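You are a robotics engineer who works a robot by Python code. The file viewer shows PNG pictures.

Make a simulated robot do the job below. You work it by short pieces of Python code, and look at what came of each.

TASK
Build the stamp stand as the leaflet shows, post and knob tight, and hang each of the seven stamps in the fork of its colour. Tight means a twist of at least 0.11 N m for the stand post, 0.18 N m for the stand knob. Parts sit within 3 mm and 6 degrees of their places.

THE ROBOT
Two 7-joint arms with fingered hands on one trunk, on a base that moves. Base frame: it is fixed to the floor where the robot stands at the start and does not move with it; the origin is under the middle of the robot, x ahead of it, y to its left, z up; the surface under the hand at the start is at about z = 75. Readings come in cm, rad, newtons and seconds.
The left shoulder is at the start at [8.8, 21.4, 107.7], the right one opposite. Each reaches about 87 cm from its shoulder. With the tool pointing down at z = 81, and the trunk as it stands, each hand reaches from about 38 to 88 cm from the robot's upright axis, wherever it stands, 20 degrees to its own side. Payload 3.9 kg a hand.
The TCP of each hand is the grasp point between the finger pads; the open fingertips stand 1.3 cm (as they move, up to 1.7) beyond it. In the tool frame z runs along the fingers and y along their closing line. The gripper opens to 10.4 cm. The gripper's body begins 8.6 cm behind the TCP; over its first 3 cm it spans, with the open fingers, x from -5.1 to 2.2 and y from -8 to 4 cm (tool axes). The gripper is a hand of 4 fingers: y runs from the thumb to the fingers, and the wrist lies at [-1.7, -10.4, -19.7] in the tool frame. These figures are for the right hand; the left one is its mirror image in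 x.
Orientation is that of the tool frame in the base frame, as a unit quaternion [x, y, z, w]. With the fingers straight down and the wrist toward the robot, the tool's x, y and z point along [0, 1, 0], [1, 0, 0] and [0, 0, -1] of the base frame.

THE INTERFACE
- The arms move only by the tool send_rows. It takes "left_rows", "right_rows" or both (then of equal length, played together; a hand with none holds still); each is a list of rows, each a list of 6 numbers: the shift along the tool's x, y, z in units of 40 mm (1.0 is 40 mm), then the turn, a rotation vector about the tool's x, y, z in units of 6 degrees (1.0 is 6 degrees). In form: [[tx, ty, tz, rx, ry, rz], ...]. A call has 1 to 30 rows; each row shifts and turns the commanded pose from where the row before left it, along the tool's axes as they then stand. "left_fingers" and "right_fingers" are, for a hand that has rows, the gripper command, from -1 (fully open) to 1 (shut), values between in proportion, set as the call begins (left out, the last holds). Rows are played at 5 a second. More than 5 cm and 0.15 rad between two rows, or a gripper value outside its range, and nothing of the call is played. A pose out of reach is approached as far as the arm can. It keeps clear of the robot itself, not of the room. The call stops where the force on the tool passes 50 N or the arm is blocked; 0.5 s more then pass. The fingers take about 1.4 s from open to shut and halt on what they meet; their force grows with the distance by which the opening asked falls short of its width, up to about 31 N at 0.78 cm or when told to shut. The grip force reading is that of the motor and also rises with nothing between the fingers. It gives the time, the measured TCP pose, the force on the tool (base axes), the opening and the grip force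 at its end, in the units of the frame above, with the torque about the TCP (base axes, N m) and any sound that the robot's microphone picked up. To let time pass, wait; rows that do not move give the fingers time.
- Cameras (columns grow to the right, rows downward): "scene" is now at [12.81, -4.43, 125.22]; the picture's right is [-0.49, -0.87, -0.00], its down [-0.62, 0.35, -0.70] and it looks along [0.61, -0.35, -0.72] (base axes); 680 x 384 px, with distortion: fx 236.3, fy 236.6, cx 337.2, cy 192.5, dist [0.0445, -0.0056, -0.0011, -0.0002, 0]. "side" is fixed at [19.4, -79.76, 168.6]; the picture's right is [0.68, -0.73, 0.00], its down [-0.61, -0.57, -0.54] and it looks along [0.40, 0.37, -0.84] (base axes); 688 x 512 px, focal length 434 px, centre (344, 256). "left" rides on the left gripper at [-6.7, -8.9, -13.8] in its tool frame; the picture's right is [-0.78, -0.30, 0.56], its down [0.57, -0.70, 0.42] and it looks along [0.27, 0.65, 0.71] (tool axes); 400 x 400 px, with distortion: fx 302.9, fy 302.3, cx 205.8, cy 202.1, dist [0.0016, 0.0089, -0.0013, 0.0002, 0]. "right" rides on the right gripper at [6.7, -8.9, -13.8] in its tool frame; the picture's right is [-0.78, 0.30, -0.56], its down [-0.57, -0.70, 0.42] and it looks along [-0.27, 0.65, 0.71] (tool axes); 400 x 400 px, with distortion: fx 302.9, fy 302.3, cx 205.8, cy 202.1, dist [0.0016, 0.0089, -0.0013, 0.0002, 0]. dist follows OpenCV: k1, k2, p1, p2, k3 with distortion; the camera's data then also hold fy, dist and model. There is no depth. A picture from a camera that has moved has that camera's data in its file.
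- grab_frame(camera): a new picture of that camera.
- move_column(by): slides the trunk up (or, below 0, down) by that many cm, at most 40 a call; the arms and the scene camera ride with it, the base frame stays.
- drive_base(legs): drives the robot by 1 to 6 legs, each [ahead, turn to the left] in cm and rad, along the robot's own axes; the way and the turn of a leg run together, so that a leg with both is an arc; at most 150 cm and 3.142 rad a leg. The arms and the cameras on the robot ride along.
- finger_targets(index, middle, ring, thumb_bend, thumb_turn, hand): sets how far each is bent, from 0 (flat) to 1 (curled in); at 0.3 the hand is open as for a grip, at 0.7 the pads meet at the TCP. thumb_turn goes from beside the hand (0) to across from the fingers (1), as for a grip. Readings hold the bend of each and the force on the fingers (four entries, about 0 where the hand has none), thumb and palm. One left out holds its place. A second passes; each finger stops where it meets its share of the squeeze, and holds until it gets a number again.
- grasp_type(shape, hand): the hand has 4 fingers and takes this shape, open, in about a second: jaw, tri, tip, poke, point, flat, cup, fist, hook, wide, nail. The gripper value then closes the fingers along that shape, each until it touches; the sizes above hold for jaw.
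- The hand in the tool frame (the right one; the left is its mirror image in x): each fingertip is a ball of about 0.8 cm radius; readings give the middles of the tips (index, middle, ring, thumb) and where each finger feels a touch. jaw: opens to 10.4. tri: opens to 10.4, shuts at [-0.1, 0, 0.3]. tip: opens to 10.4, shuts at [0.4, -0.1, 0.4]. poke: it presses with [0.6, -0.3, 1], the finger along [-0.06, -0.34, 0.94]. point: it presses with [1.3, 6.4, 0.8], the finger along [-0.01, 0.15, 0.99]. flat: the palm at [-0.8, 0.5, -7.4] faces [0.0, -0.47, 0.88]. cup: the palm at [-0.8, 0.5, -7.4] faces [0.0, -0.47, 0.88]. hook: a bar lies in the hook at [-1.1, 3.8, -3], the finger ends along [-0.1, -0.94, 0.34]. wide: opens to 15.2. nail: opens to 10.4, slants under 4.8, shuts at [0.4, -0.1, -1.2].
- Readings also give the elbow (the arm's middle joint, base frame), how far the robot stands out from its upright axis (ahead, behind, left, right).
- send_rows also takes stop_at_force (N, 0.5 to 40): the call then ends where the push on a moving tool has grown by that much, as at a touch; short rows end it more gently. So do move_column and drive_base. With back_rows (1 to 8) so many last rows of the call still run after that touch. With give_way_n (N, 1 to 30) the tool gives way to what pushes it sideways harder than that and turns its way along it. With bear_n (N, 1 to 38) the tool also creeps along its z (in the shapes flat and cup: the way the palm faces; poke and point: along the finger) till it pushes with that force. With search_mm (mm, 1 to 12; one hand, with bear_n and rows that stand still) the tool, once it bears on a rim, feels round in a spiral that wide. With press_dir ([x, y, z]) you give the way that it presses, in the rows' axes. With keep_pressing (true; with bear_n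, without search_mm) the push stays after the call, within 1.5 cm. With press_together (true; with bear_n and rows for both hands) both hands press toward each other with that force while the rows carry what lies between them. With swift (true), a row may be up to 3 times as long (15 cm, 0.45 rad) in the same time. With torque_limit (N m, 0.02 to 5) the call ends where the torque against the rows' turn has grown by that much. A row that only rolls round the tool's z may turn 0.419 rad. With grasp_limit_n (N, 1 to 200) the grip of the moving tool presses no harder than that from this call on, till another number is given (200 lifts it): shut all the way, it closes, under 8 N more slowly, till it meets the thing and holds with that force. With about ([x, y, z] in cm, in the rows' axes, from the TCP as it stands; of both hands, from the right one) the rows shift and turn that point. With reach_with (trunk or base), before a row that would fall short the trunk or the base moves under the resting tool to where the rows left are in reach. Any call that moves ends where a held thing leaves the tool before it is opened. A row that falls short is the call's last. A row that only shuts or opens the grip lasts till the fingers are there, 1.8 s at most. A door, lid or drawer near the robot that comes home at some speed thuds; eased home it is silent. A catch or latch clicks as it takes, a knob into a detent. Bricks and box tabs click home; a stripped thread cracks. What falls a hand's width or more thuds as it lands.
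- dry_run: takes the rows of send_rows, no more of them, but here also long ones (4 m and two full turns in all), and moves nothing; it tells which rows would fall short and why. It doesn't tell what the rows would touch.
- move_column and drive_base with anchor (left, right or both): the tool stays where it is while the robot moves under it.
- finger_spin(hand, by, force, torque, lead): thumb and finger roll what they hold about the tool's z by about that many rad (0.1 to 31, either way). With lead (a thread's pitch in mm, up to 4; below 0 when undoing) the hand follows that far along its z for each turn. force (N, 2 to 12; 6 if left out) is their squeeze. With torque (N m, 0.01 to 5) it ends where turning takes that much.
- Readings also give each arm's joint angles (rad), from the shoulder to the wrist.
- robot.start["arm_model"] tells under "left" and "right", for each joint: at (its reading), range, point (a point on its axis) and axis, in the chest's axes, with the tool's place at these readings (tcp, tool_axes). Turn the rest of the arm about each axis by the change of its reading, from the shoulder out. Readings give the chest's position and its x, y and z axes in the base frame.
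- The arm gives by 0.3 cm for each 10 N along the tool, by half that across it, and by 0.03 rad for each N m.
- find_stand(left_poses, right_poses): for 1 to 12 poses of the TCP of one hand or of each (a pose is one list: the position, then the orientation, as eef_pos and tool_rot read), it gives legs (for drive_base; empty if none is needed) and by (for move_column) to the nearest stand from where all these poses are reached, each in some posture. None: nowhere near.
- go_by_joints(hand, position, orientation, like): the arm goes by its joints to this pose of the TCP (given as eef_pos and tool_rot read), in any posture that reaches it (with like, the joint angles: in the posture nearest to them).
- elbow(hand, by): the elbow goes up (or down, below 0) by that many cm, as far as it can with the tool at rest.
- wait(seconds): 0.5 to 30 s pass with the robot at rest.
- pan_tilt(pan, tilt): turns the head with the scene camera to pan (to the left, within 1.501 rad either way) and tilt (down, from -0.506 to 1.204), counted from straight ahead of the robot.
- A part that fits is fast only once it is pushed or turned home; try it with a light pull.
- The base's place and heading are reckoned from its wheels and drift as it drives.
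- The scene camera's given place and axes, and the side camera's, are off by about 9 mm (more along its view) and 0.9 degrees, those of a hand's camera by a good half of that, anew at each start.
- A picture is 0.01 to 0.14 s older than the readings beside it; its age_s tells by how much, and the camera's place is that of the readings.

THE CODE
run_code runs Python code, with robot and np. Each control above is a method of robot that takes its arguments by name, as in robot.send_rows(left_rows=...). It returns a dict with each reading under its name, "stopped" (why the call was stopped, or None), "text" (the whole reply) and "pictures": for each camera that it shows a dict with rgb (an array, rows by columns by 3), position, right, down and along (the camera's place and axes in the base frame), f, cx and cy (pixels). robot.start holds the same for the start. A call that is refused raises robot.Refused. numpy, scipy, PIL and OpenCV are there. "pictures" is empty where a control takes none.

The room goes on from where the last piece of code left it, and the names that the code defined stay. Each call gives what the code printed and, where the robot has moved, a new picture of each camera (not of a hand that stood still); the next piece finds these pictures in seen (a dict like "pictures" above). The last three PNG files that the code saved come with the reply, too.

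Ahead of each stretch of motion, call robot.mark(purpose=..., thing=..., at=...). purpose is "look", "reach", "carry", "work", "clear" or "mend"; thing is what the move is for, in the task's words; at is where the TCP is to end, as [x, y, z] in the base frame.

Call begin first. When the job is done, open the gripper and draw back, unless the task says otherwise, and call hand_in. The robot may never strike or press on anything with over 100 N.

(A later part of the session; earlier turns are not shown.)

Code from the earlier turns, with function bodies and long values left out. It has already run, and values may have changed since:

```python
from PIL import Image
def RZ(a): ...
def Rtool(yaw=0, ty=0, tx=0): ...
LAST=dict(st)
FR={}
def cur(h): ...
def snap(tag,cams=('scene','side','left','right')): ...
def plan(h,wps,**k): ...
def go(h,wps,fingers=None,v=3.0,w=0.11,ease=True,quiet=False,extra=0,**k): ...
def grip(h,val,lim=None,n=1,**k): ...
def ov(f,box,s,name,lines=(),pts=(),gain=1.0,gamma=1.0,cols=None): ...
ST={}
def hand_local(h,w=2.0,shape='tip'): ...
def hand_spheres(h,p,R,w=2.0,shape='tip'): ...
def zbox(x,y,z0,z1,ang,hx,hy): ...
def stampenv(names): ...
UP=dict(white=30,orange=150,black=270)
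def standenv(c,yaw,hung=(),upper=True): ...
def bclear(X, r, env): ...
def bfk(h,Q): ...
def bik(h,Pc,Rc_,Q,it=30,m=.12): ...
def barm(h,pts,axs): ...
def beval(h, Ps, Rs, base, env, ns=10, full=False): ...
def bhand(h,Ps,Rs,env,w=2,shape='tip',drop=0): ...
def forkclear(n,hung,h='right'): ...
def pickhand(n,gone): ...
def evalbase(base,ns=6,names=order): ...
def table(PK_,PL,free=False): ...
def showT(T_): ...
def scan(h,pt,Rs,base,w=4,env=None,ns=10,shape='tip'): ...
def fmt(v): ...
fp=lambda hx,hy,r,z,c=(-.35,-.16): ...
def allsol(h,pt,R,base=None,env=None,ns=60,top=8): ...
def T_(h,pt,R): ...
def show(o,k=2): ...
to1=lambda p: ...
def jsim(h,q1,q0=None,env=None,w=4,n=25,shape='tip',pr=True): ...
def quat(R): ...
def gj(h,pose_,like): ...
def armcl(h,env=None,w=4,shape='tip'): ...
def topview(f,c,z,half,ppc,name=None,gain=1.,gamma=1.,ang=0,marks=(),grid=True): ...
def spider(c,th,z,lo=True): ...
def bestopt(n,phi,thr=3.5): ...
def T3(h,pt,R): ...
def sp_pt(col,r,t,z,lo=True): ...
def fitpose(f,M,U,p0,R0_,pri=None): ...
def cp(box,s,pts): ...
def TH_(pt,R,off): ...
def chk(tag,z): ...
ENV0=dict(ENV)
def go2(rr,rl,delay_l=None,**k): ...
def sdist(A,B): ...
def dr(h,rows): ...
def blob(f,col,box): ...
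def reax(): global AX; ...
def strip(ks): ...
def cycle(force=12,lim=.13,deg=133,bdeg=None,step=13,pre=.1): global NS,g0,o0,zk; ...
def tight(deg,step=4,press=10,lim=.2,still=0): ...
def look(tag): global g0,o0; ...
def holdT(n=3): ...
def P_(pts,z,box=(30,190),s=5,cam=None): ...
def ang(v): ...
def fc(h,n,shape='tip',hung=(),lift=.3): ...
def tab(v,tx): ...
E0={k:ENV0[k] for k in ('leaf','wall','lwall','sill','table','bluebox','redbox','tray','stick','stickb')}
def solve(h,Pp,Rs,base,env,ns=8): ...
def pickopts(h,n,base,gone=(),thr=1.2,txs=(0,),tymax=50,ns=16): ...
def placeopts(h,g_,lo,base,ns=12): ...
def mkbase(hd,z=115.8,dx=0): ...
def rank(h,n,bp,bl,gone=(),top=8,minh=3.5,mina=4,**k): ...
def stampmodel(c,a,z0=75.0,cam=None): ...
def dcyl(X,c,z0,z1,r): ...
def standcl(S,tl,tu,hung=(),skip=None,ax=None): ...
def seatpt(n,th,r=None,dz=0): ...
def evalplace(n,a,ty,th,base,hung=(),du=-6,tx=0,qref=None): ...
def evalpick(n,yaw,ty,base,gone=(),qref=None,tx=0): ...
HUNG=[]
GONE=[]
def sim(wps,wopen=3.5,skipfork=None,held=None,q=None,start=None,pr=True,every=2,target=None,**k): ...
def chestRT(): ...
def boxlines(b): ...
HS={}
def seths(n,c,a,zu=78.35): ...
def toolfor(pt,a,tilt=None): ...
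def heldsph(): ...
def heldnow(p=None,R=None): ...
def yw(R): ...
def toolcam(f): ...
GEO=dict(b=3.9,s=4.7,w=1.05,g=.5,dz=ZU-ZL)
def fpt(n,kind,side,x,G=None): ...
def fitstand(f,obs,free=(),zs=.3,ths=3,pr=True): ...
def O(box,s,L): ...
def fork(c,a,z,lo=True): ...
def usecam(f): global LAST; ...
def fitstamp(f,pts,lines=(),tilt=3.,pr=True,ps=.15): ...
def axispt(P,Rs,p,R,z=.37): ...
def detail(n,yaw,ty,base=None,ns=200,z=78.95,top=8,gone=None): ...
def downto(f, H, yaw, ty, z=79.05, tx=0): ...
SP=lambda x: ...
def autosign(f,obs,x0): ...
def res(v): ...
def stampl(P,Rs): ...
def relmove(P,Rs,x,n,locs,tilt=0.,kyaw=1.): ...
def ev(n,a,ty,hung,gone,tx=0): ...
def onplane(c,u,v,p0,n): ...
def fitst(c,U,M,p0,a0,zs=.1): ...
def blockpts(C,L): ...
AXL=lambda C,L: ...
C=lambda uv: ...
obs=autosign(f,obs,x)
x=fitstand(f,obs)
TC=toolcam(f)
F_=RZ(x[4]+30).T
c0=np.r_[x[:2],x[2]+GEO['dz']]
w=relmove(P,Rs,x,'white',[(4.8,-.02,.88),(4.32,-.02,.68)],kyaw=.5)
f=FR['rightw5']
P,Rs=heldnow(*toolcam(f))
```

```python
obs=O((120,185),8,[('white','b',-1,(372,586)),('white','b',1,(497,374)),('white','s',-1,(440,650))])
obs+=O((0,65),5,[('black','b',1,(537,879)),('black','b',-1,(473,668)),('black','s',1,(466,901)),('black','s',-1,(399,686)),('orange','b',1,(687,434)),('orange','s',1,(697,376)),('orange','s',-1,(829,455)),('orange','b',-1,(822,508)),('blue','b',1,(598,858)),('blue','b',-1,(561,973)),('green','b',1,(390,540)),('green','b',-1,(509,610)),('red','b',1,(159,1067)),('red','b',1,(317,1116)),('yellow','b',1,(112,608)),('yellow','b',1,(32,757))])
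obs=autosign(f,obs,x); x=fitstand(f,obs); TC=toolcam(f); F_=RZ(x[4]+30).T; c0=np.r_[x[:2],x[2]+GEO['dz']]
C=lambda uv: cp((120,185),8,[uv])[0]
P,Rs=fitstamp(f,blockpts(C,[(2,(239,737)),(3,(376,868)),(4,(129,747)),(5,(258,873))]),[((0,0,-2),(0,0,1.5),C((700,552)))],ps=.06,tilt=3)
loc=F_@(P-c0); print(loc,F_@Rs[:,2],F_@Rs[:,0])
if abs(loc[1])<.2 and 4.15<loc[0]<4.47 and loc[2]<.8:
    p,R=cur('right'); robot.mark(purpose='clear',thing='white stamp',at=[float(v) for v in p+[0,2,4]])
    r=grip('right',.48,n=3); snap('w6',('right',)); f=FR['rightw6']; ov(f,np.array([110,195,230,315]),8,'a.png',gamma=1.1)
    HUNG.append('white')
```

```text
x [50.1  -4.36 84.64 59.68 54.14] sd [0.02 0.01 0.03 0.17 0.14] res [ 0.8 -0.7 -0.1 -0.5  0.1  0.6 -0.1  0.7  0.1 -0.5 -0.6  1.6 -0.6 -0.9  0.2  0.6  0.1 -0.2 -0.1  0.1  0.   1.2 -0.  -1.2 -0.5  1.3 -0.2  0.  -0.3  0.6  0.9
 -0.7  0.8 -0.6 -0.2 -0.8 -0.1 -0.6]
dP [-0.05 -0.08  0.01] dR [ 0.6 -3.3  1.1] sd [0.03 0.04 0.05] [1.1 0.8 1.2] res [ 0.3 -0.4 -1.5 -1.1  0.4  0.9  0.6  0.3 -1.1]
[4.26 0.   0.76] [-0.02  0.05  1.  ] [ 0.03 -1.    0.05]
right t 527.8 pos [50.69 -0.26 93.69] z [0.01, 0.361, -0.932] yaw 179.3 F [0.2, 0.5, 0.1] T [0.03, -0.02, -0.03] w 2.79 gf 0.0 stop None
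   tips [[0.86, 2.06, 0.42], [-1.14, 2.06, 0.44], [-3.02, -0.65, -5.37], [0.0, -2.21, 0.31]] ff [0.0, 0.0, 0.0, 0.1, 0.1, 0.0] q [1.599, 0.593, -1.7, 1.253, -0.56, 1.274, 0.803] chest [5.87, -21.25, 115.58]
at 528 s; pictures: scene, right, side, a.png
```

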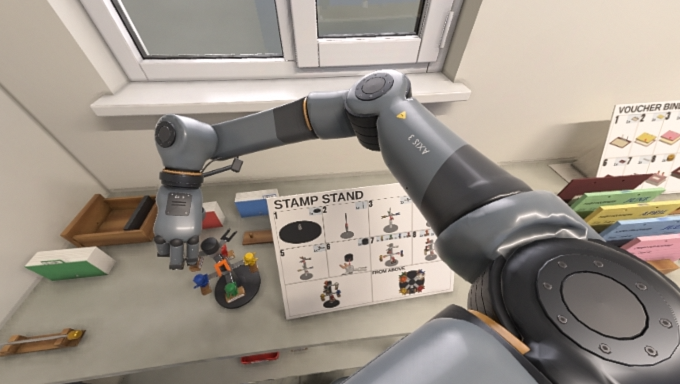

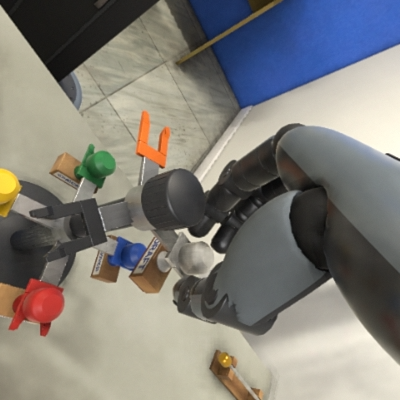

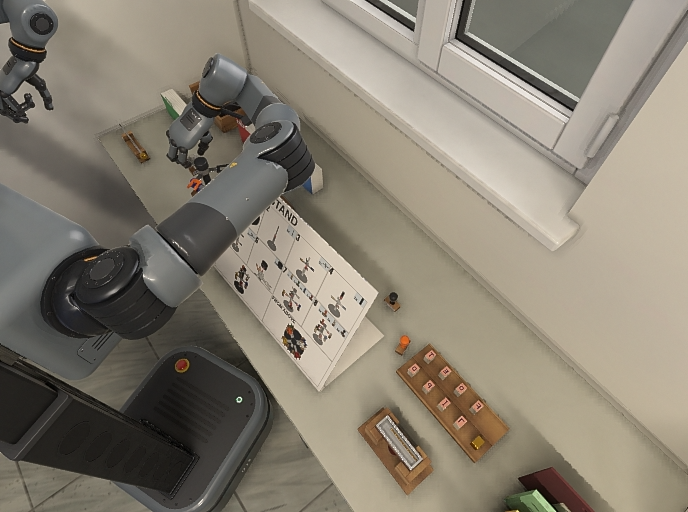

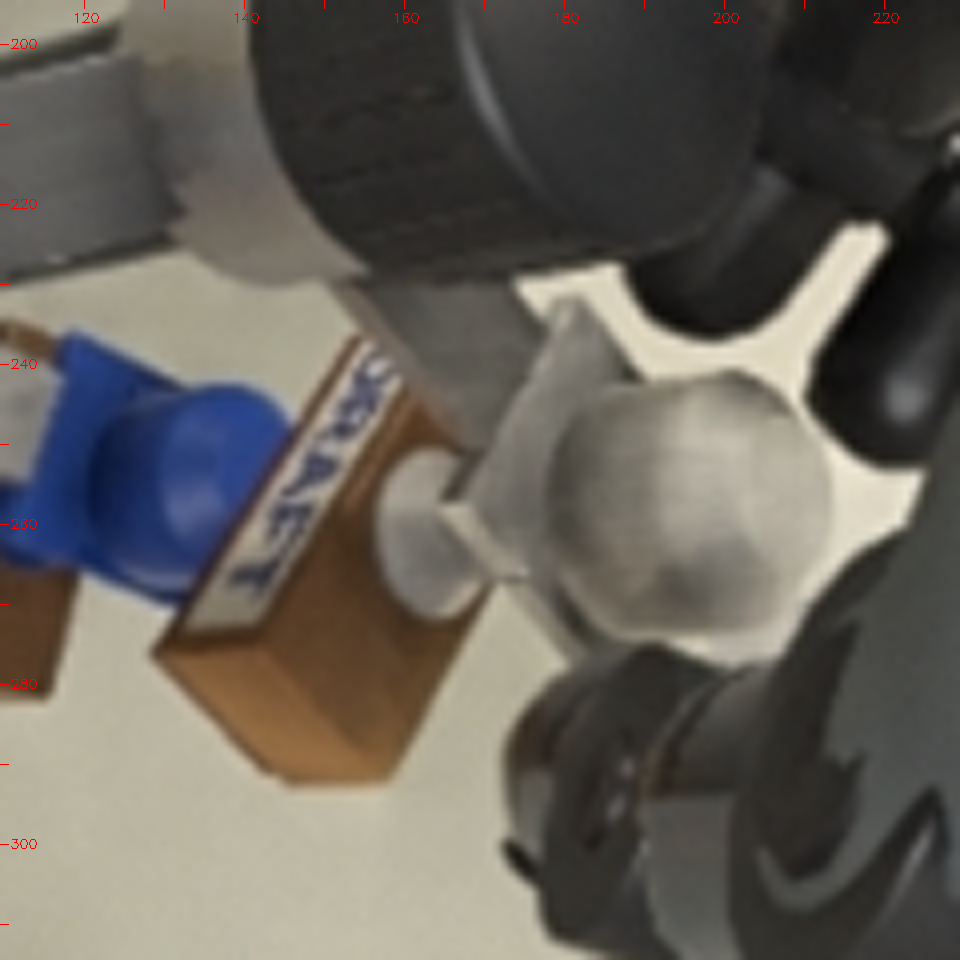

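```python
print(ENV0.keys(), E0.keys())
for k in E0: print(k, E0[k])
p,R=cur('right'); print(p,R.round(2), yw(R))
for a in (70,74,78,82):
    for ty in (-5,0,5,10):
        ev('orange',a,ty,HUNG,GONE)
snap('o0')
Image.fromarray(FR['sideo0']['rgb']).resize((1376,1024),Image.LANCZOS).save('a.png')
Image.fromarray(FR['sceneo0']['rgb']).resize((1360,768),Image.LANCZOS).save('b.png')
Image.fromarray(FR['righto0']['rgb']).resize((800,800),Image.LANCZOS).save('c.png')
```

```text
dict_keys(['leaf', 'wall', 'lwall', 'sill', 'table', 'bluebox', 'redbox', 'tray', 'stick', 'stickb', 'rack']) dict_keys(['leaf', 'wall', 'lwall', 'sill', 'table', 'bluebox', 'redbox', 'tray', 'stick', 'stickb', 'gus0_0', 'gus0_1', 'gus0_2', 'gus0_3', 'gus0_4', 'gus0_5', 'gus0_6', 'gus1_0', 'gus1_1', 'gus1_2', 'gus1_3', 'gus1_4', 'gus1_5', 'gus1_6'])
leaf (array([ 44.23, -37.32,  88.35]), array([[-0.1 , -0.49,  0.87],
       [-1.  ,  0.05, -0.09],
       [-0.  , -0.87, -0.49]]), array([21.2 , 15.2 ,  0.35]))
wall (array([ 95.64, -39.66, 100.  ]), array([[ 0.99,  0.14,  0.  ],
       [-0.14,  0.99,  0.  ],
       [ 0.  ,  0.  ,  1.  ]]), array([ 10., 200., 100.]))
lwall (array([ 44.42,  57.44, 100.  ]), array([[ 0.99,  0.14,  0.  ],
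       [-0.14,  0.99,  0.  ],
       [ 0.  ,  0.  ,  1.  ]]), array([200.,  10., 100.]))
sill (array([ 87.12, -24.97, 106.5 ]), array([[ 0.99,  0.14,  0.  ],
       [-0.14,  0.99,  0.  ],
       [ 0.  ,  0.  ,  1.  ]]), array([ 5.5, 50. ,  2. ]))
table (array([ 56.85, -39.78,  73.5 ]), array([[ 0.99,  0.14,  0.  ],
       [-0.14,  0.99,  0.  ],
       [ 0.  ,  0.  ,  1.  ]]), array([ 27. , 150. ,   1.5]))
bluebox (array([ 74.3 , -11.2 ,  79.15]), array([[ 1. ,  0.1,  0. ],
       [-0.1,  1. ,  0. ],
       [ 0. ,  0. ,  1. ]]), array([2.2 , 6.5 , 4.15]))
redbox (array([73.49,  9.2 , 79.15]), array([[ 1. ,  0.1,  0. ],
       [-0.1,  1. ,  0. ],
       [ 0. ,  0. ,  1. ]]), array([2.5 , 6.7 , 4.15]))
tray (array([ 52.26, -78.71,  77.  ]), array([[ 0.99,  0.15,  0.  ],
       [-0.15,  0.99,  0.  ],
       [ 0.  ,  0.  ,  1.  ]]), array([ 5. , 11.5,  2. ]))
stick (array([ 37.14, -76.49,  79.25]), array([[ 0.99,  0.15,  0.  ],
       [-0.15,  0.99,  0.  ],
       [ 0.  ,  0.  ,  1.  ]]), array([2.6 , 6.3 , 4.25]))
stickb (array([ 37.04, -76.49,  75.5 ]), array([[ 0.99,  0.15,  0.  ],
       [-0.15,  0.99,  0.  ],
       [ 0.  ,  0.  ,  1.  ]]), array([3.6, 7.6, 0.5]))
gus0_0 (array([ 47.05, -24.89,  76.5 ]), array([[ 1. ,  0.1,  0. ],
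       [-0.1,  1. , -0. ],
       [-0. ,  0. ,  1. ]]), array([8.88, 0.25, 1.5 ]))
gus0_1 (array([ 47.46, -24.93,  79.5 ]), array([[ 1. ,  0.1,  0. ],
       [-0.1,  1. , -0. ],
       [-0. ,  0. ,  1. ]]), array([7.61, 0.25, 1.5 ]))
gus0_2 (array([ 47.87, -24.97,  82.5 ]), array([[ 1. ,  0.1,  0. ],
       [-0.1,  1. , -0. ],
       [-0. ,  0. ,  1. ]]), array([6.34, 0.25, 1.5 ]))
gus0_3 (array([ 48.28, -25.01,  85.5 ]), array([[ 1. ,  0.1,  0. ],
       [-0.1,  1. , -0. ],
       [-0. ,  0. ,  1. ]]), array([5.07, 0.25, 1.5 ]))
gus0_4 (array([ 48.69, -25.05,  88.5 ]), array([[ 1. ,  0.1,  0. ],
       [-0.1,  1. , -0. ],
       [-0. ,  0. ,  1. ]]), array([3.81, 0.25, 1.5 ]))
gus0_5 (array([ 49.1 , -25.09,  91.5 ]), array([[ 1. ,  0.1,  0. ],
       [-0.1,  1. , -0. ],
       [-0. ,  0. ,  1. ]]), array([2.54, 0.25, 1.5 ]))
gus0_6 (array([ 49.52, -25.13,  94.5 ]), array([[ 1. ,  0.1,  0. ],
       [-0.1,  1. , -0. ],
       [-0. ,  0. ,  1. ]]), array([1.27, 0.25, 1.5 ]))
gus1_0 (array([ 44.55, -49.84,  76.5 ]), array([[ 1. ,  0.1,  0. ],
       [-0.1,  1. , -0. ],
       [-0. ,  0. ,  1. ]]), array([8.88, 0.25, 1.5 ]))
gus1_1 (array([ 44.96, -49.88,  79.5 ]), array([[ 1. ,  0.1,  0. ],
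       [-0.1,  1. , -0. ],
       [-0. ,  0. ,  1. ]]), array([7.61, 0.25, 1.5 ]))
gus1_2 (array([ 45.37, -49.92,  82.5 ]), array([[ 1. ,  0.1,  0. ],
       [-0.1,  1. , -0. ],
       [-0. ,  0. ,  1. ]]), array([6.34, 0.25, 1.5 ]))
gus1_3 (array([ 45.78, -49.96,  85.5 ]), array([[ 1. ,  0.1,  0. ],
       [-0.1,  1. , -0. ],
       [-0. ,  0. ,  1. ]]), array([5.07, 0.25, 1.5 ]))
gus1_4 (array([ 46.19, -50.  ,  88.5 ]), array([[ 1. ,  0.1,  0. ],
       [-0.1,  1. , -0. ],
       [-0. ,  0. ,  1. ]]), array([3.81, 0.25, 1.5 ]))
gus1_5 (array([ 46.6 , -50.04,  91.5 ]), array([[ 1. ,  0.1,  0. ],
       [-0.1,  1. , -0. ],
       [-0. ,  0. ,  1. ]]), array([2.54, 0.25, 1.5 ]))
gus1_6 (array([ 47.02, -50.08,  94.5 ]), array([[ 1. ,  0.1,  0. ],
       [-0.1,  1. , -0. ],
       [-0. ,  0. ,  1. ]]), array([1.27, 0.25, 1.5 ]))
[50.69 -0.26 93.69] [[-0.01 -1.    0.01]
 [-0.93  0.01  0.36]
 [-0.36 -0.01 -0.93]] 179.27338314092262
orange a  70 ty  -5 | place yaw 274 st 1.5 env 6.0 arm 17.0 | pick 169 hand  1.6 tray    arm   6.4 | pick 349 hand -2.4 leaf    arm  -0.1
orange a  70 ty   0 | place yaw 274 st 1.6 env 6.1 arm 17.6 | pick 169 hand  1.7 tray    arm   6.3 | pick 349 hand -2.6 leaf    arm   1.3
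orange a  70 ty   5 | place yaw 274 st 1.8 env 6.2 arm 17.7 | pick 169 hand  1.7 tray    arm   6.3 | pick 349 hand -2.3 leaf    arm   2.9
orange a  70 ty  10 | place yaw 274 st 1.8 env 6.3 arm 17.4 | pick 169 hand  1.7 tray    arm   6.4 | pick 349 hand -1.9 leaf    arm   4.4
orange a  74 ty  -5 | place yaw 278 st 1.7 env 6.1 arm 17.6 | pick 173 hand  1.4 tray    arm   6.4 | pick 353 hand -2.5 leaf    arm   0.4
orange a  74 ty   0 | place yaw 278 st 1.8 env 6.1 arm 17.0 | pick 173 hand  1.5 tray    arm   6.4 | pick 353 hand -2.2 leaf    arm   1.9
orange a  74 ty   5 | place yaw 278 st 1.9 env 6.2 arm 17.7 | pick 173 hand  1.5 tray    arm   6.5 | pick 353 hand -1.9 leaf    arm  -0.8
orange a  74 ty  10 | place yaw 278 st 1.9 env 6.3 arm 17.2 | pick 173 hand  1.5 tray    arm   6.7 | pick 353 hand -1.6 leaf    arm   5.0
orange a  78 ty  -5 | place yaw 282 st 1.8 env 6.1 arm 17.0 | pick 177 hand  1.2 tray    arm   6.4 | pick 357 hand -2.0 leaf    arm   1.0
orange a  78 ty   0 | place yaw 282 st 1.8 env 6.2 arm 17.3 | pick 177 hand  1.3 tray    arm   6.6 | pick 357 hand -1.8 leaf    arm   2.5
orange a  78 ty   5 | place yaw 282 st 1.8 env 6.2 arm 17.5 | pick 177 hand  1.3 tray    arm   6.8 | pick 357 hand -1.5 leaf    arm   4.1
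orange a  78 ty  10 | place yaw 282 st 1.8 env 6.3 arm 17.2 | pick 177 hand  1.4 tray    arm   6.7 | pick 357 hand -1.2 leaf    arm   5.7
orange a  82 ty  -5 | place yaw 286 st 1.7 env 6.3 arm 15.6 | pick   1 hand -1.6 leaf    arm   1.6 | pick 181 hand  1.0 tray    arm   6.5
orange a  82 ty   0 | place yaw 286 st 1.7 env 6.3 arm 16.3 | pick   1 hand -1.4 leaf    arm   3.1 | pick 181 hand  1.1 tray    arm   6.8
orange a  82 ty   5 | place yaw 286 st 1.7 env 6.3 arm 17.8 | pick   1 hand -1.2 leaf    arm   4.7 | pick 181 hand  1.2 tray    arm   7.0
orange a  82 ty  10 | place yaw 286 st 1.7 env 6.3 arm 16.8 | pick   1 hand -0.6 leaf    arm   6.3 | pick 181 hand  1.2 tray    arm   6.8
at 528 s; pictures: a.png, b.png, c.png
```

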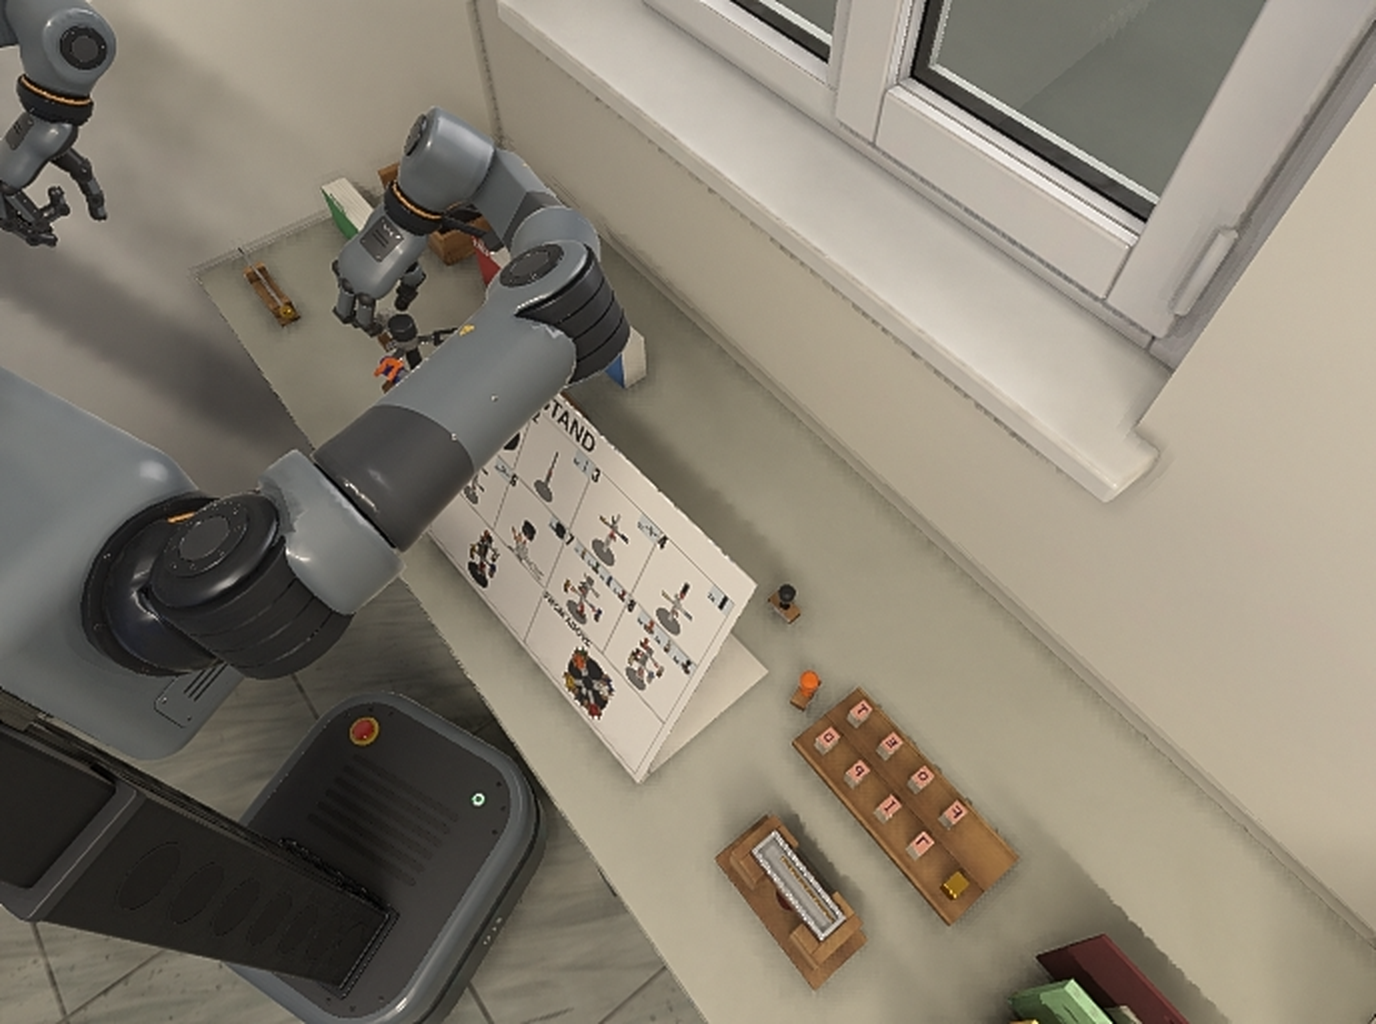

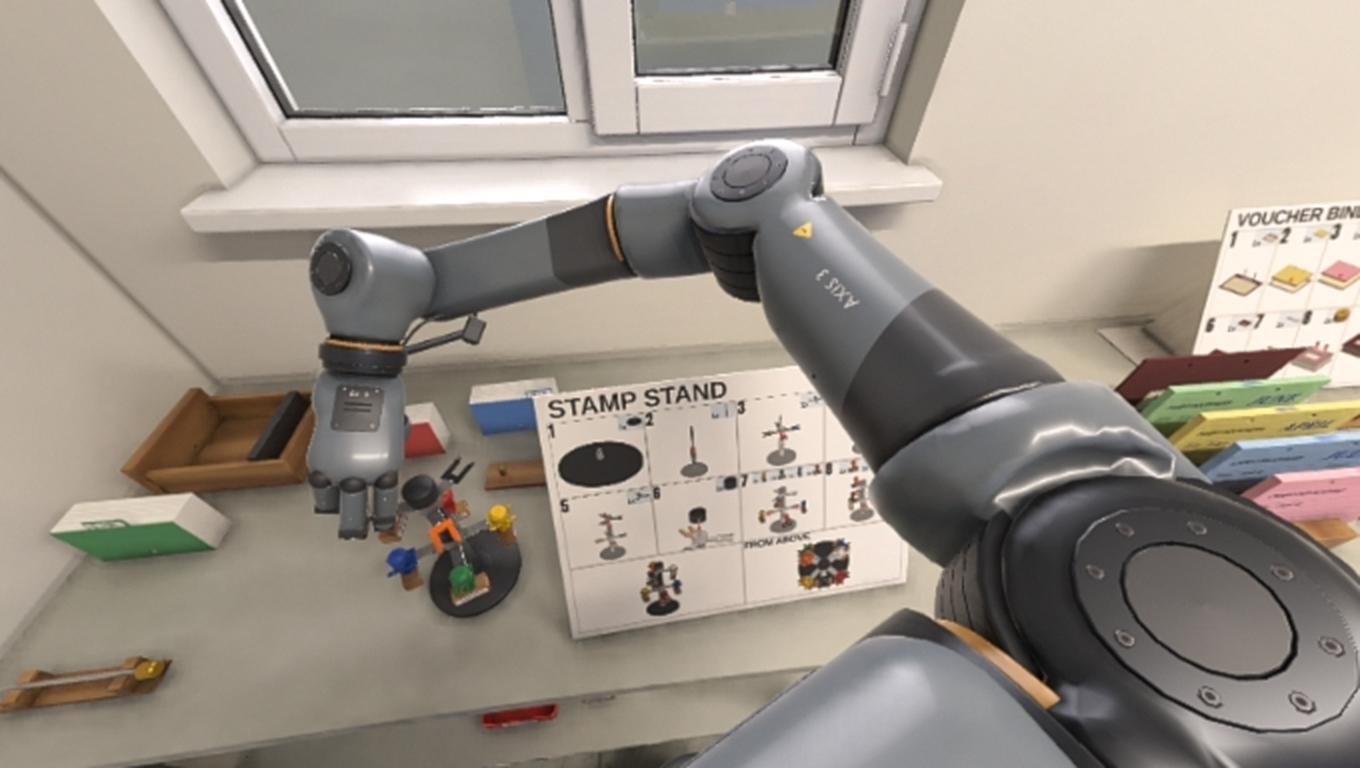

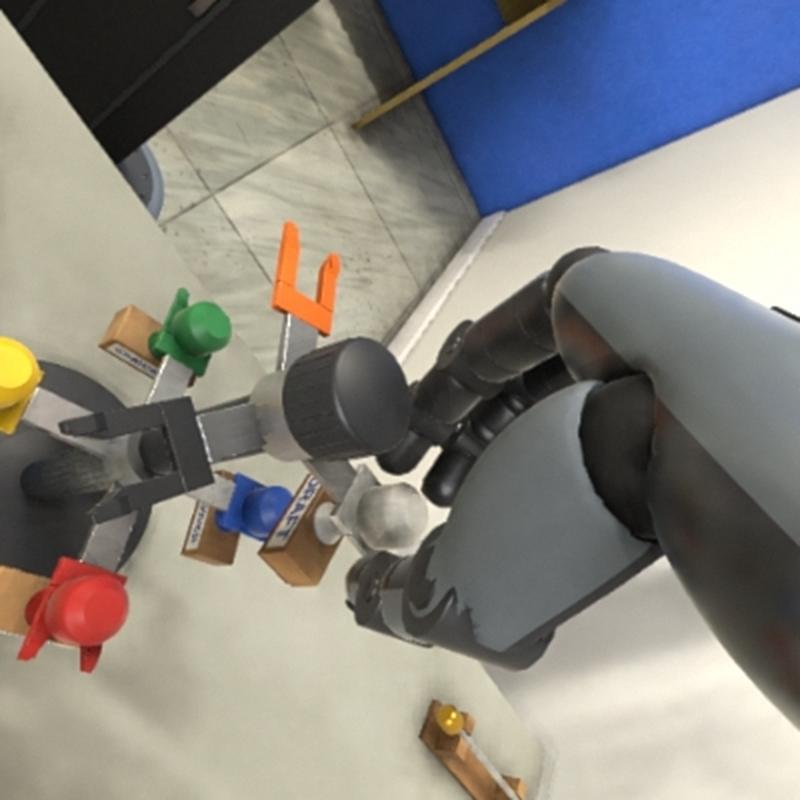

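```python
f=FR['righto0']
box=(110,190,240,310); s=8
c0=np.r_[x[:2],x[2]+GEO['dz']]; phi=x[4]+UP['white']
Pq=c0+RZ(phi)@np.array([4.3,0,0]); Rq=RZ(phi-90)
ov(f,box,s,'a.png',stampl(Pq,Rq)+SP(x),gamma=.8)
ov(f,box,s,'b.png',gamma=.8)
```

```text
at 528 s; pictures: a.png, b.png
```

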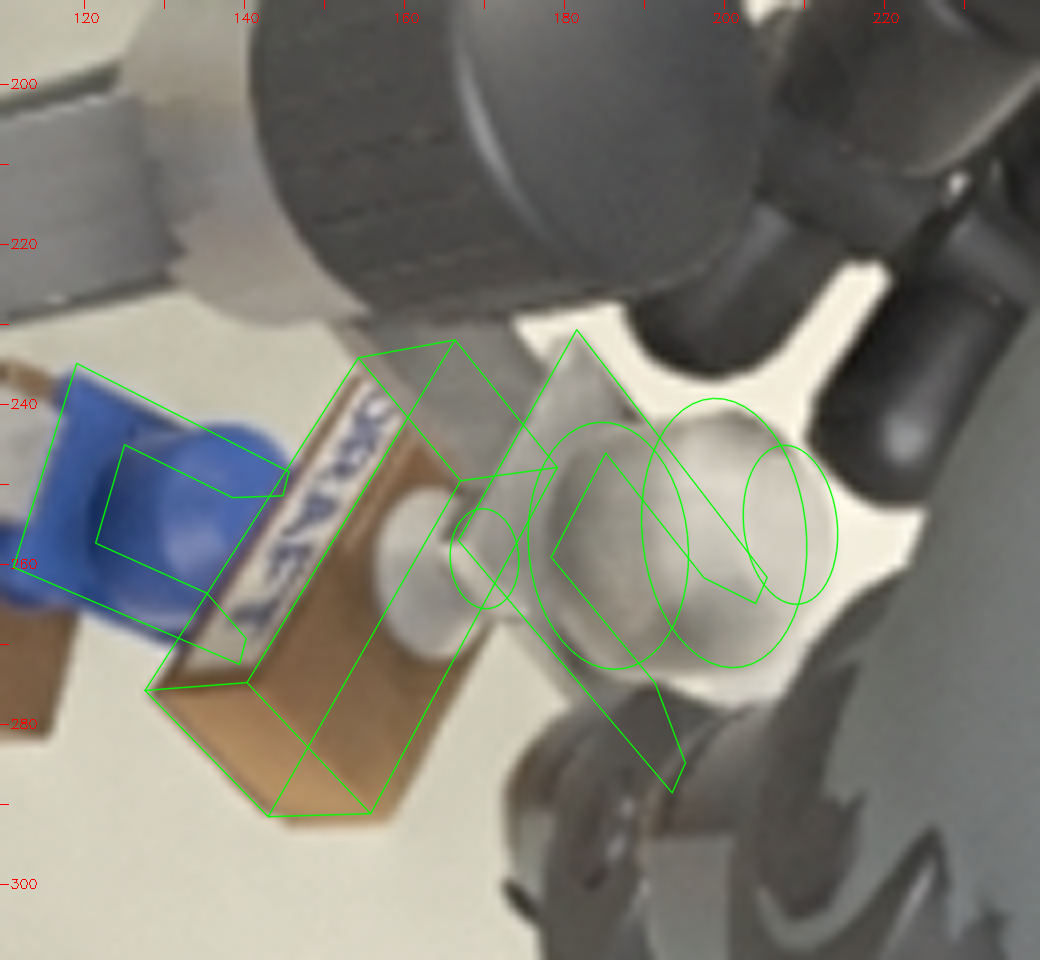

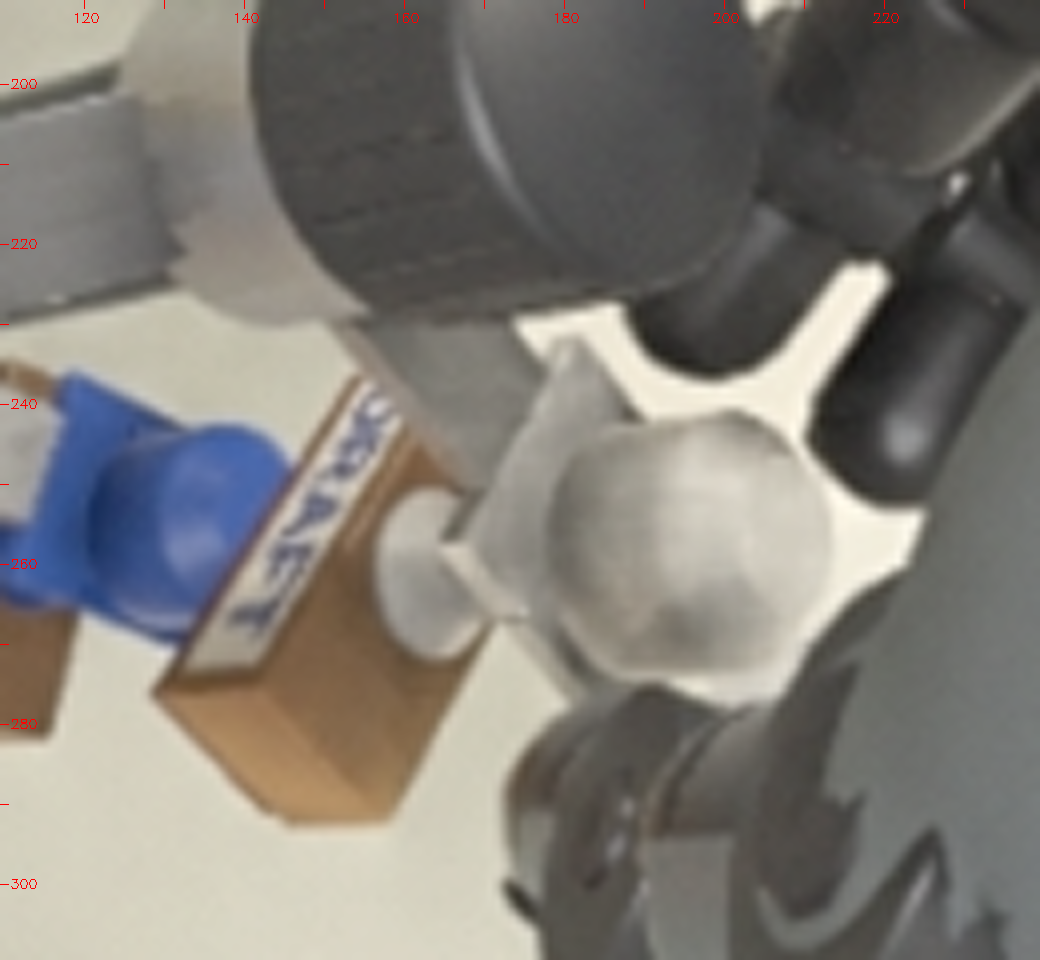

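```python
p,R=cur('right')
Or=ST['orange'][0].copy(); oy=174.; ot=3.
wps=[(p+[0,0,1.7],R),(p+[.3,.6,4.5],R),T3('right',[54,-4,102.5],Rtool(178,-15)),T3('right',[60,-22,104.5],Rtool(176,-8)),T3('right',[61,-42,104],Rtool(175,-3)),T3('right',[57.5,-59,97],Rtool(oy,1)),T3('right',[Or[0]+.2,Or[1]+.3,87],Rtool(oy,ot)),T3('right',[Or[0],Or[1],82.2],Rtool(oy,ot))]
o=sim(wps,3.5,target='orange',v=3.6,w=.125)
rows=plan('right',wps,v=3.6,w=.125); print(len(rows)); print(robot.dry_run(right_rows=rows[:30])['text'][:600])
```

```text
[50.7 -0.3 94.9] [ 1.61  0.6  -1.69  1.25 -0.55  1.29  0.81] e0.0 arm 9.5 leaf hand 7.0 leaf st 0.7 swhite 
[ 51.9  -0.6 100.3] [ 1.7   0.61 -1.67  1.2  -0.51  1.41  0.87] e0.0 arm 14.2 leaf hand 11.8 leaf st 4.0 knob 
[ 55.   -6.3 103.3] [ 1.74  0.71 -1.7   1.18 -0.52  1.56  0.88] e0.0 arm 14.0 sill hand 9.3 leaf st 6.9 knob 
[ 57.7 -12.8 104.3] [ 1.74  0.85 -1.73  1.2  -0.55  1.66  0.83] e0.0 arm 12.4 sill hand 3.6 leaf st 10.7 knob 
[ 59.7 -20.  104.8] [ 1.74  0.99 -1.76  1.23 -0.6   1.75  0.77] e0.0 arm 10.4 wall hand 3.6 leaf st 15.2 fblack 
[ 60.4 -27.1 104.8] [ 1.74  1.14 -1.79  1.28 -0.65  1.81  0.71] e0.0 arm 9.0 wall hand 4.7 leaf st 20.4 fblack 
[ 60.8 -34.3 104.6] [ 1.73  1.27 -1.82  1.31 -0.73  1.88  0.62] e0.0 arm 7.9 wall hand 5.5 leaf st 26.4 fblack 
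[ 61.  -41.4 104.4] [ 1.72  1.39 -1.85  1.29 -0.81  1.95  0.51] e0.0 arm 7.2 wall hand 6.1 leaf st 32.2 fblack 
[ 60.4 -48.5 103.1] [ 1.73  1.51 -1.93  1.29 -0.9   1.98  0.37] e0.0 arm 7.5 wall hand 5.5 leaf st 37.9 fblack 
[ 58.7 -55.3 100.1] [ 1.69  1.62 -1.97  1.29 -1.    1.96  0.24] e0.0 arm 8.4 sill hand 3.7 leaf st 43.3 fblack 
[ 57.  -60.1  96.2] [ 1.62  1.68 -2.01  1.29 -1.06  1.89  0.15] e0.0 arm 6.7 sill hand 2.4 leaf st 46.4 fyellow 
[ 55.1 -63.4  89.7] [ 1.51  1.68 -2.08  1.29 -1.07  1.73  0.08] e0.0 arm 5.8 sill hand 2.9 leaf st 47.2 forange 
[ 54.6 -64.2  83.8] [ 1.39  1.6  -2.12  1.24 -1.02  1.59  0.04] e0.0 arm 6.3 sill hand 4.2 tray st 46.6 forange 
[ 54.5 -64.2  82.6] [ 1.36  1.57 -2.12  1.22 -1.    1.57  0.03] e0.0 arm 6.5 sill hand 3.1 tray st 46.4 forange 
26 rows; max err 0.01 minq2 0.60 arm 5.8 sill hand 2.3 leaf stand 0.7 swhite obj 99.0 
26
every row is in reach
right fingertips at the last pose, as now bent (base frame): [[52.2, -64.9, 82.1], [52.4, -62.9, 82.0], [55.4, -61.0, 87.7], [56.5, -64.5, 82.2]]
at 528 s; pictures: scene, side
```

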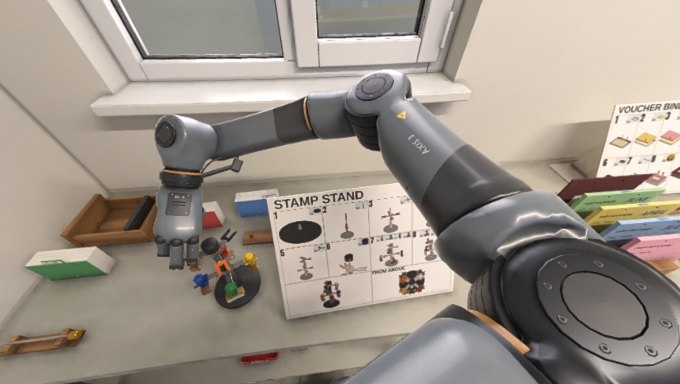

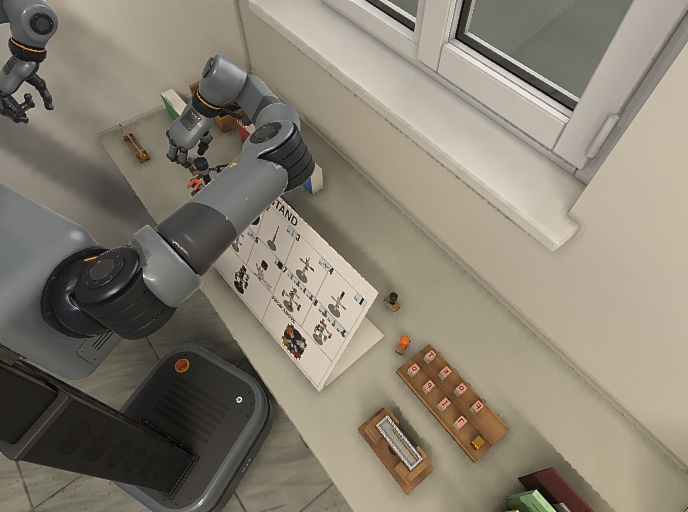

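```python
wps=[(p+[0,0,1.7],R),(p+[.2,.4,4.5],R),T3('right',[54.5,-3.5,103],Rtool(178,-15)),T3('right',[60.5,-22,105],Rtool(176,-8)),T3('right',[61,-43,104.5],Rtool(175,-3)),T3('right',[58,-61.5,98],Rtool(oy,1)),T3('right',[Or[0]+.4,Or[1]-.2,88],Rtool(oy,ot)),T3('right',[Or[0],Or[1],82.3],Rtool(oy,ot))]
o=sim(wps,3.5,target='orange',v=3.4,w=.125,pr=False)
if min(k[5] for k in o)[0]>2.5:
    robot.mark(purpose='clear',thing='white stamp',at=list(wps[1][0]))
    rows=plan('right',wps,v=3.4,w=.125); print(len(rows))
    robot.mark(purpose='reach',thing='orange stamp',at=list(wps[-1][0]))
    r=go('right',wps,v=3.4,w=.125)
    snap('o1')
    f=FR['righto1']; Image.fromarray(f['rgb']).resize((800,800),Image.LANCZOS).save('a.png')
```

```text
29 rows; max err 0.02 minq2 0.60 arm 5.6 sill hand 2.4 leaf stand 0.7 swhite obj 99.0
at 528 s; pictures: none, as the robot has not moved
```

```python
o=sim(wps,3.5,target='orange',v=3.4,w=.125,every=1)
```

```text
[50.7 -0.3 94.8] [ 1.61  0.6  -1.69  1.25 -0.55  1.29  0.81] e0.0 arm 9.4 leaf hand 6.9 leaf st 0.7 swhite 
[50.8 -0.  97.1] [ 1.65  0.61 -1.68  1.25 -0.54  1.32  0.83] e0.0 arm 11.2 leaf hand 8.6 leaf st 2.0 swhite 
[ 51.6  -0.4 100. ] [ 1.7   0.61 -1.67  1.21 -0.52  1.39  0.87] e0.0 arm 13.8 leaf hand 11.4 leaf st 3.9 knob 
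[ 53.5  -2.3 102.5] [ 1.73  0.63 -1.68  1.15 -0.5   1.49  0.88] e0.0 arm 15.0 sill hand 12.9 leaf st 5.8 knob 
[ 55.   -4.6 103.6] [ 1.75  0.66 -1.7   1.12 -0.5   1.56  0.88] e0.0 arm 14.3 sill hand 10.9 leaf st 7.0 knob 
[ 56.4  -7.2 104.1] [ 1.75  0.71 -1.71  1.13 -0.51  1.61  0.86] e0.0 arm 13.5 sill hand 8.5 leaf st 8.2 knob 
[ 57.7 -10.3 104.6] [ 1.75  0.77 -1.72  1.14 -0.53  1.65  0.84] e0.0 arm 12.8 sill hand 5.9 leaf st 9.8 knob 
[ 58.8 -13.6 105. ] [ 1.75  0.84 -1.73  1.15 -0.55  1.7   0.82] e0.0 arm 12.0 wall hand 3.9 leaf st 12.0 knob 
[ 59.7 -17.  105.2] [ 1.75  0.91 -1.75  1.17 -0.57  1.74  0.79] e0.0 arm 10.7 wall hand 3.7 leaf st 13.9 fblack 
[ 60.3 -20.4 105.3] [ 1.75  0.98 -1.76  1.2  -0.59  1.77  0.76] e0.0 arm 9.8 wall hand 4.5 leaf st 15.9 fblack 
[ 60.6 -23.6 105.3] [ 1.75  1.05 -1.77  1.23 -0.62  1.8   0.74] e0.0 arm 9.2 wall hand 4.9 leaf st 18.1 fblack 
[ 60.7 -26.9 105.3] [ 1.74  1.12 -1.78  1.26 -0.65  1.82  0.71] e0.0 arm 8.7 wall hand 5.2 leaf st 20.6 fblack 
[ 60.8 -30.2 105.3] [ 1.74  1.19 -1.8   1.29 -0.68  1.85  0.67] e0.0 arm 8.3 wall hand 5.5 leaf st 23.2 fblack 
[ 60.9 -33.5 105.2] [ 1.74  1.26 -1.81  1.3  -0.71  1.88  0.63] e0.0 arm 7.9 wall hand 5.8 leaf st 26.1 fblack 
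[ 60.9 -36.8 105.1] [ 1.73  1.32 -1.83  1.3  -0.75  1.92  0.58] e0.0 arm 7.6 wall hand 6.1 leaf st 28.7 fblack 
[ 61.  -40.1 105. ] [ 1.73  1.37 -1.84  1.3  -0.79  1.95  0.53] e0.0 arm 7.3 wall hand 6.3 leaf st 31.4 fblack 
[ 61.  -43.3 104.8] [ 1.73  1.42 -1.86  1.28 -0.83  1.98  0.47] e0.0 arm 7.1 wall hand 6.5 leaf st 34.1 fblack 
[ 60.8 -46.7 104.5] [ 1.8   1.47 -1.99  1.27 -0.85  1.98  0.39] e0.0 arm 7.2 wall hand 6.5 leaf st 36.9 fblack 
[ 60.5 -50.3 103.7] [ 1.85  1.51 -2.09  1.26 -0.88  1.98  0.3 ] e0.0 arm 7.4 wall hand 6.1 leaf st 39.9 fblack 
[ 60.  -53.9 102.7] [ 1.85  1.55 -2.14  1.24 -0.92  1.98  0.23] e0.0 arm 7.7 wall hand 5.5 leaf st 42.8 fblack 
[ 59.3 -57.2 101.4] [ 1.83  1.6  -2.16  1.22 -0.97  1.97  0.16] e0.0 arm 8.2 wall hand 4.9 leaf st 45.5 fblack 
[ 58.7 -59.8  99.9] [ 1.81  1.63 -2.18  1.21 -1.01  1.95  0.11] e0.0 arm 8.6 sill hand 4.0 leaf st 47.4 forange 
[ 58.  -61.6  98.3] [ 1.79  1.65 -2.2   1.21 -1.03  1.92  0.07] e0.0 arm 7.6 sill hand 3.2 leaf st 47.4 forange 
[ 57.1 -62.8  96. ] [ 1.75  1.67 -2.22  1.23 -1.04  1.87  0.06] e0.0 arm 6.4 sill hand 3.1 leaf st 47.5 forange 
[ 55.9 -63.8  92.7] [ 1.7   1.67 -2.24  1.25 -1.04  1.79  0.05] e0.0 arm 5.6 sill hand 2.4 leaf st 47.4 forange 
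[ 55.1 -64.3  89.3] [ 1.63  1.65 -2.27  1.27 -1.03  1.7   0.04] e0.0 arm 5.7 sill hand 3.3 leaf st 47.2 forange 
[ 54.7 -64.4  86.1] [ 1.56  1.61 -2.29  1.26 -0.99  1.61  0.03] e0.0 arm 6.0 sill hand 4.5 leaf st 46.8 forange 
[ 54.6 -64.3  83.8] [ 1.51  1.57 -2.29  1.24 -0.96  1.56  0.01] e0.0 arm 6.2 sill hand 4.1 tray st 46.5 forange 
[ 54.5 -64.2  82.7] [ 1.48  1.55 -2.3   1.23 -0.94  1.53  0.01] e0.0 arm 6.5 sill hand 3.2 tray st 46.3 forange 
29 rows; max err 0.02 minq2 0.60 arm 5.6 sill hand 2.4 leaf stand 0.7 swhite obj 99.0
at 528 s; pictures: none, as the robot has not moved
```

```python
wps=[(p+[0,0,1.7],R),(p+[.2,.4,4.5],R),T3('right',[54.5,-3.5,103],Rtool(178,-15)),T3('right',[60.5,-22,105],Rtool(176,-8)),T3('right',[61,-44,104],Rtool(175,-3)),T3('right',[58.6,-62.5,97],Rtool(oy,1)),T3('right',[Or[0]+1.1,Or[1]-.8,87.5],Rtool(oy,ot)),T3('right',[Or[0],Or[1],82.3],Rtool(oy,ot))]
o=sim(wps,3.5,target='orange',v=3.4,w=.125,pr=False)
if min(k[5] for k in o)[0]>2.9:
    robot.mark(purpose='reach',thing='orange stamp',at=[float(a) for a in wps[-1][0]])
    r=go('right',wps,v=3.4,w=.125)
    snap('o1')
    f=FR['righto1']; Image.fromarray(f['rgb']).resize((800,800),Image.LANCZOS).save('a.png')
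```

```text
29 rows; max err 0.02 minq2 0.60 arm 4.5 sill hand 3.2 tray stand 0.7 swhite obj 99.0 
right t 534.1 pos [ 54.21 -64.33  82.57] z [-0.002, -0.055, -0.998] yaw 173.6 F [-0.4, -0.6, 0.5] T [0.01, 0.0, 0.0] w 2.8 gf 0.1 stop None
   tips [[0.86, 2.06, 0.42], [-1.14, 2.06, 0.44], [-3.02, -0.65, -5.37], [0.0, -2.21, 0.31]] ff [0.0, 0.0, 0.0, 0.1, 0.0, 0.0] q [1.353, 1.599, -2.094, 1.246, -1.019, 1.571, 0.047] chest [6.17, -21.1, 115.45]
at 534 s; pictures: scene, right, side, a.png
```

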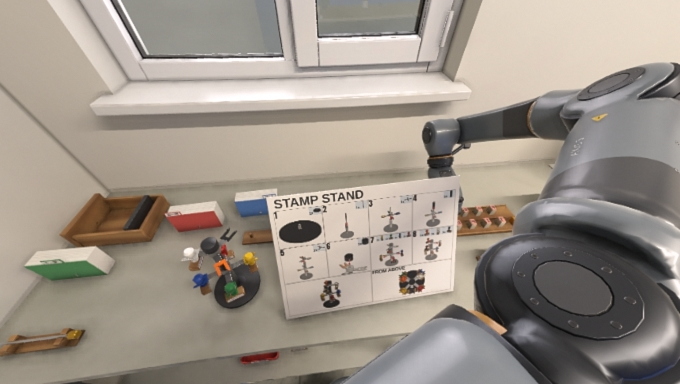

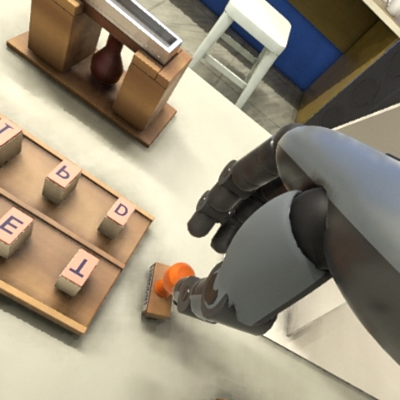

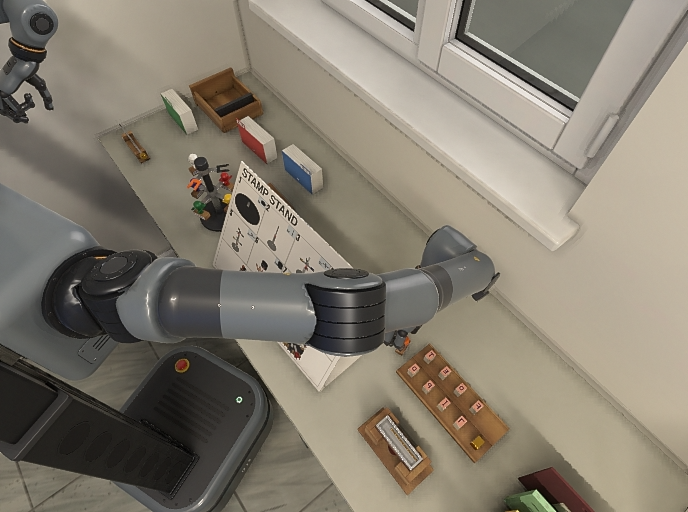

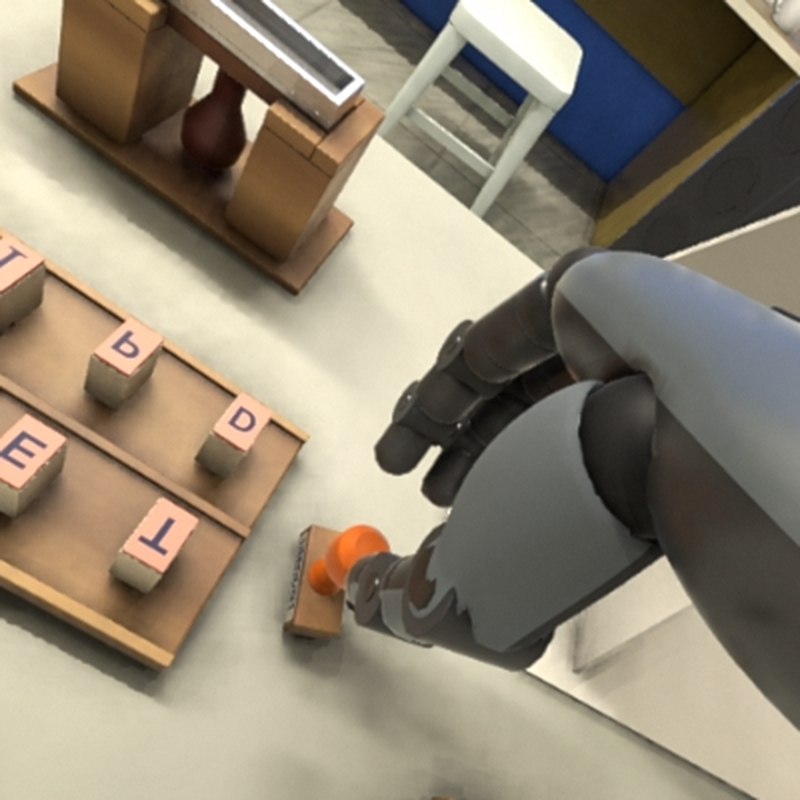

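```python
f=FR['righto1']; box=(125,245,215,335); s=11
ov(f,box,s,'a.png',stampl(np.r_[Or[:2],78.35],RZ(ST['orange'][1])),gamma=.8)
ov(f,box,s,'b.png',gamma=.7)
print(toolcam(f)[0],cur('right')[0])
```

```text
[ 54.36 -64.14  82.49] [ 54.21 -64.33  82.57]
at 534 s; pictures: a.png, b.png
```

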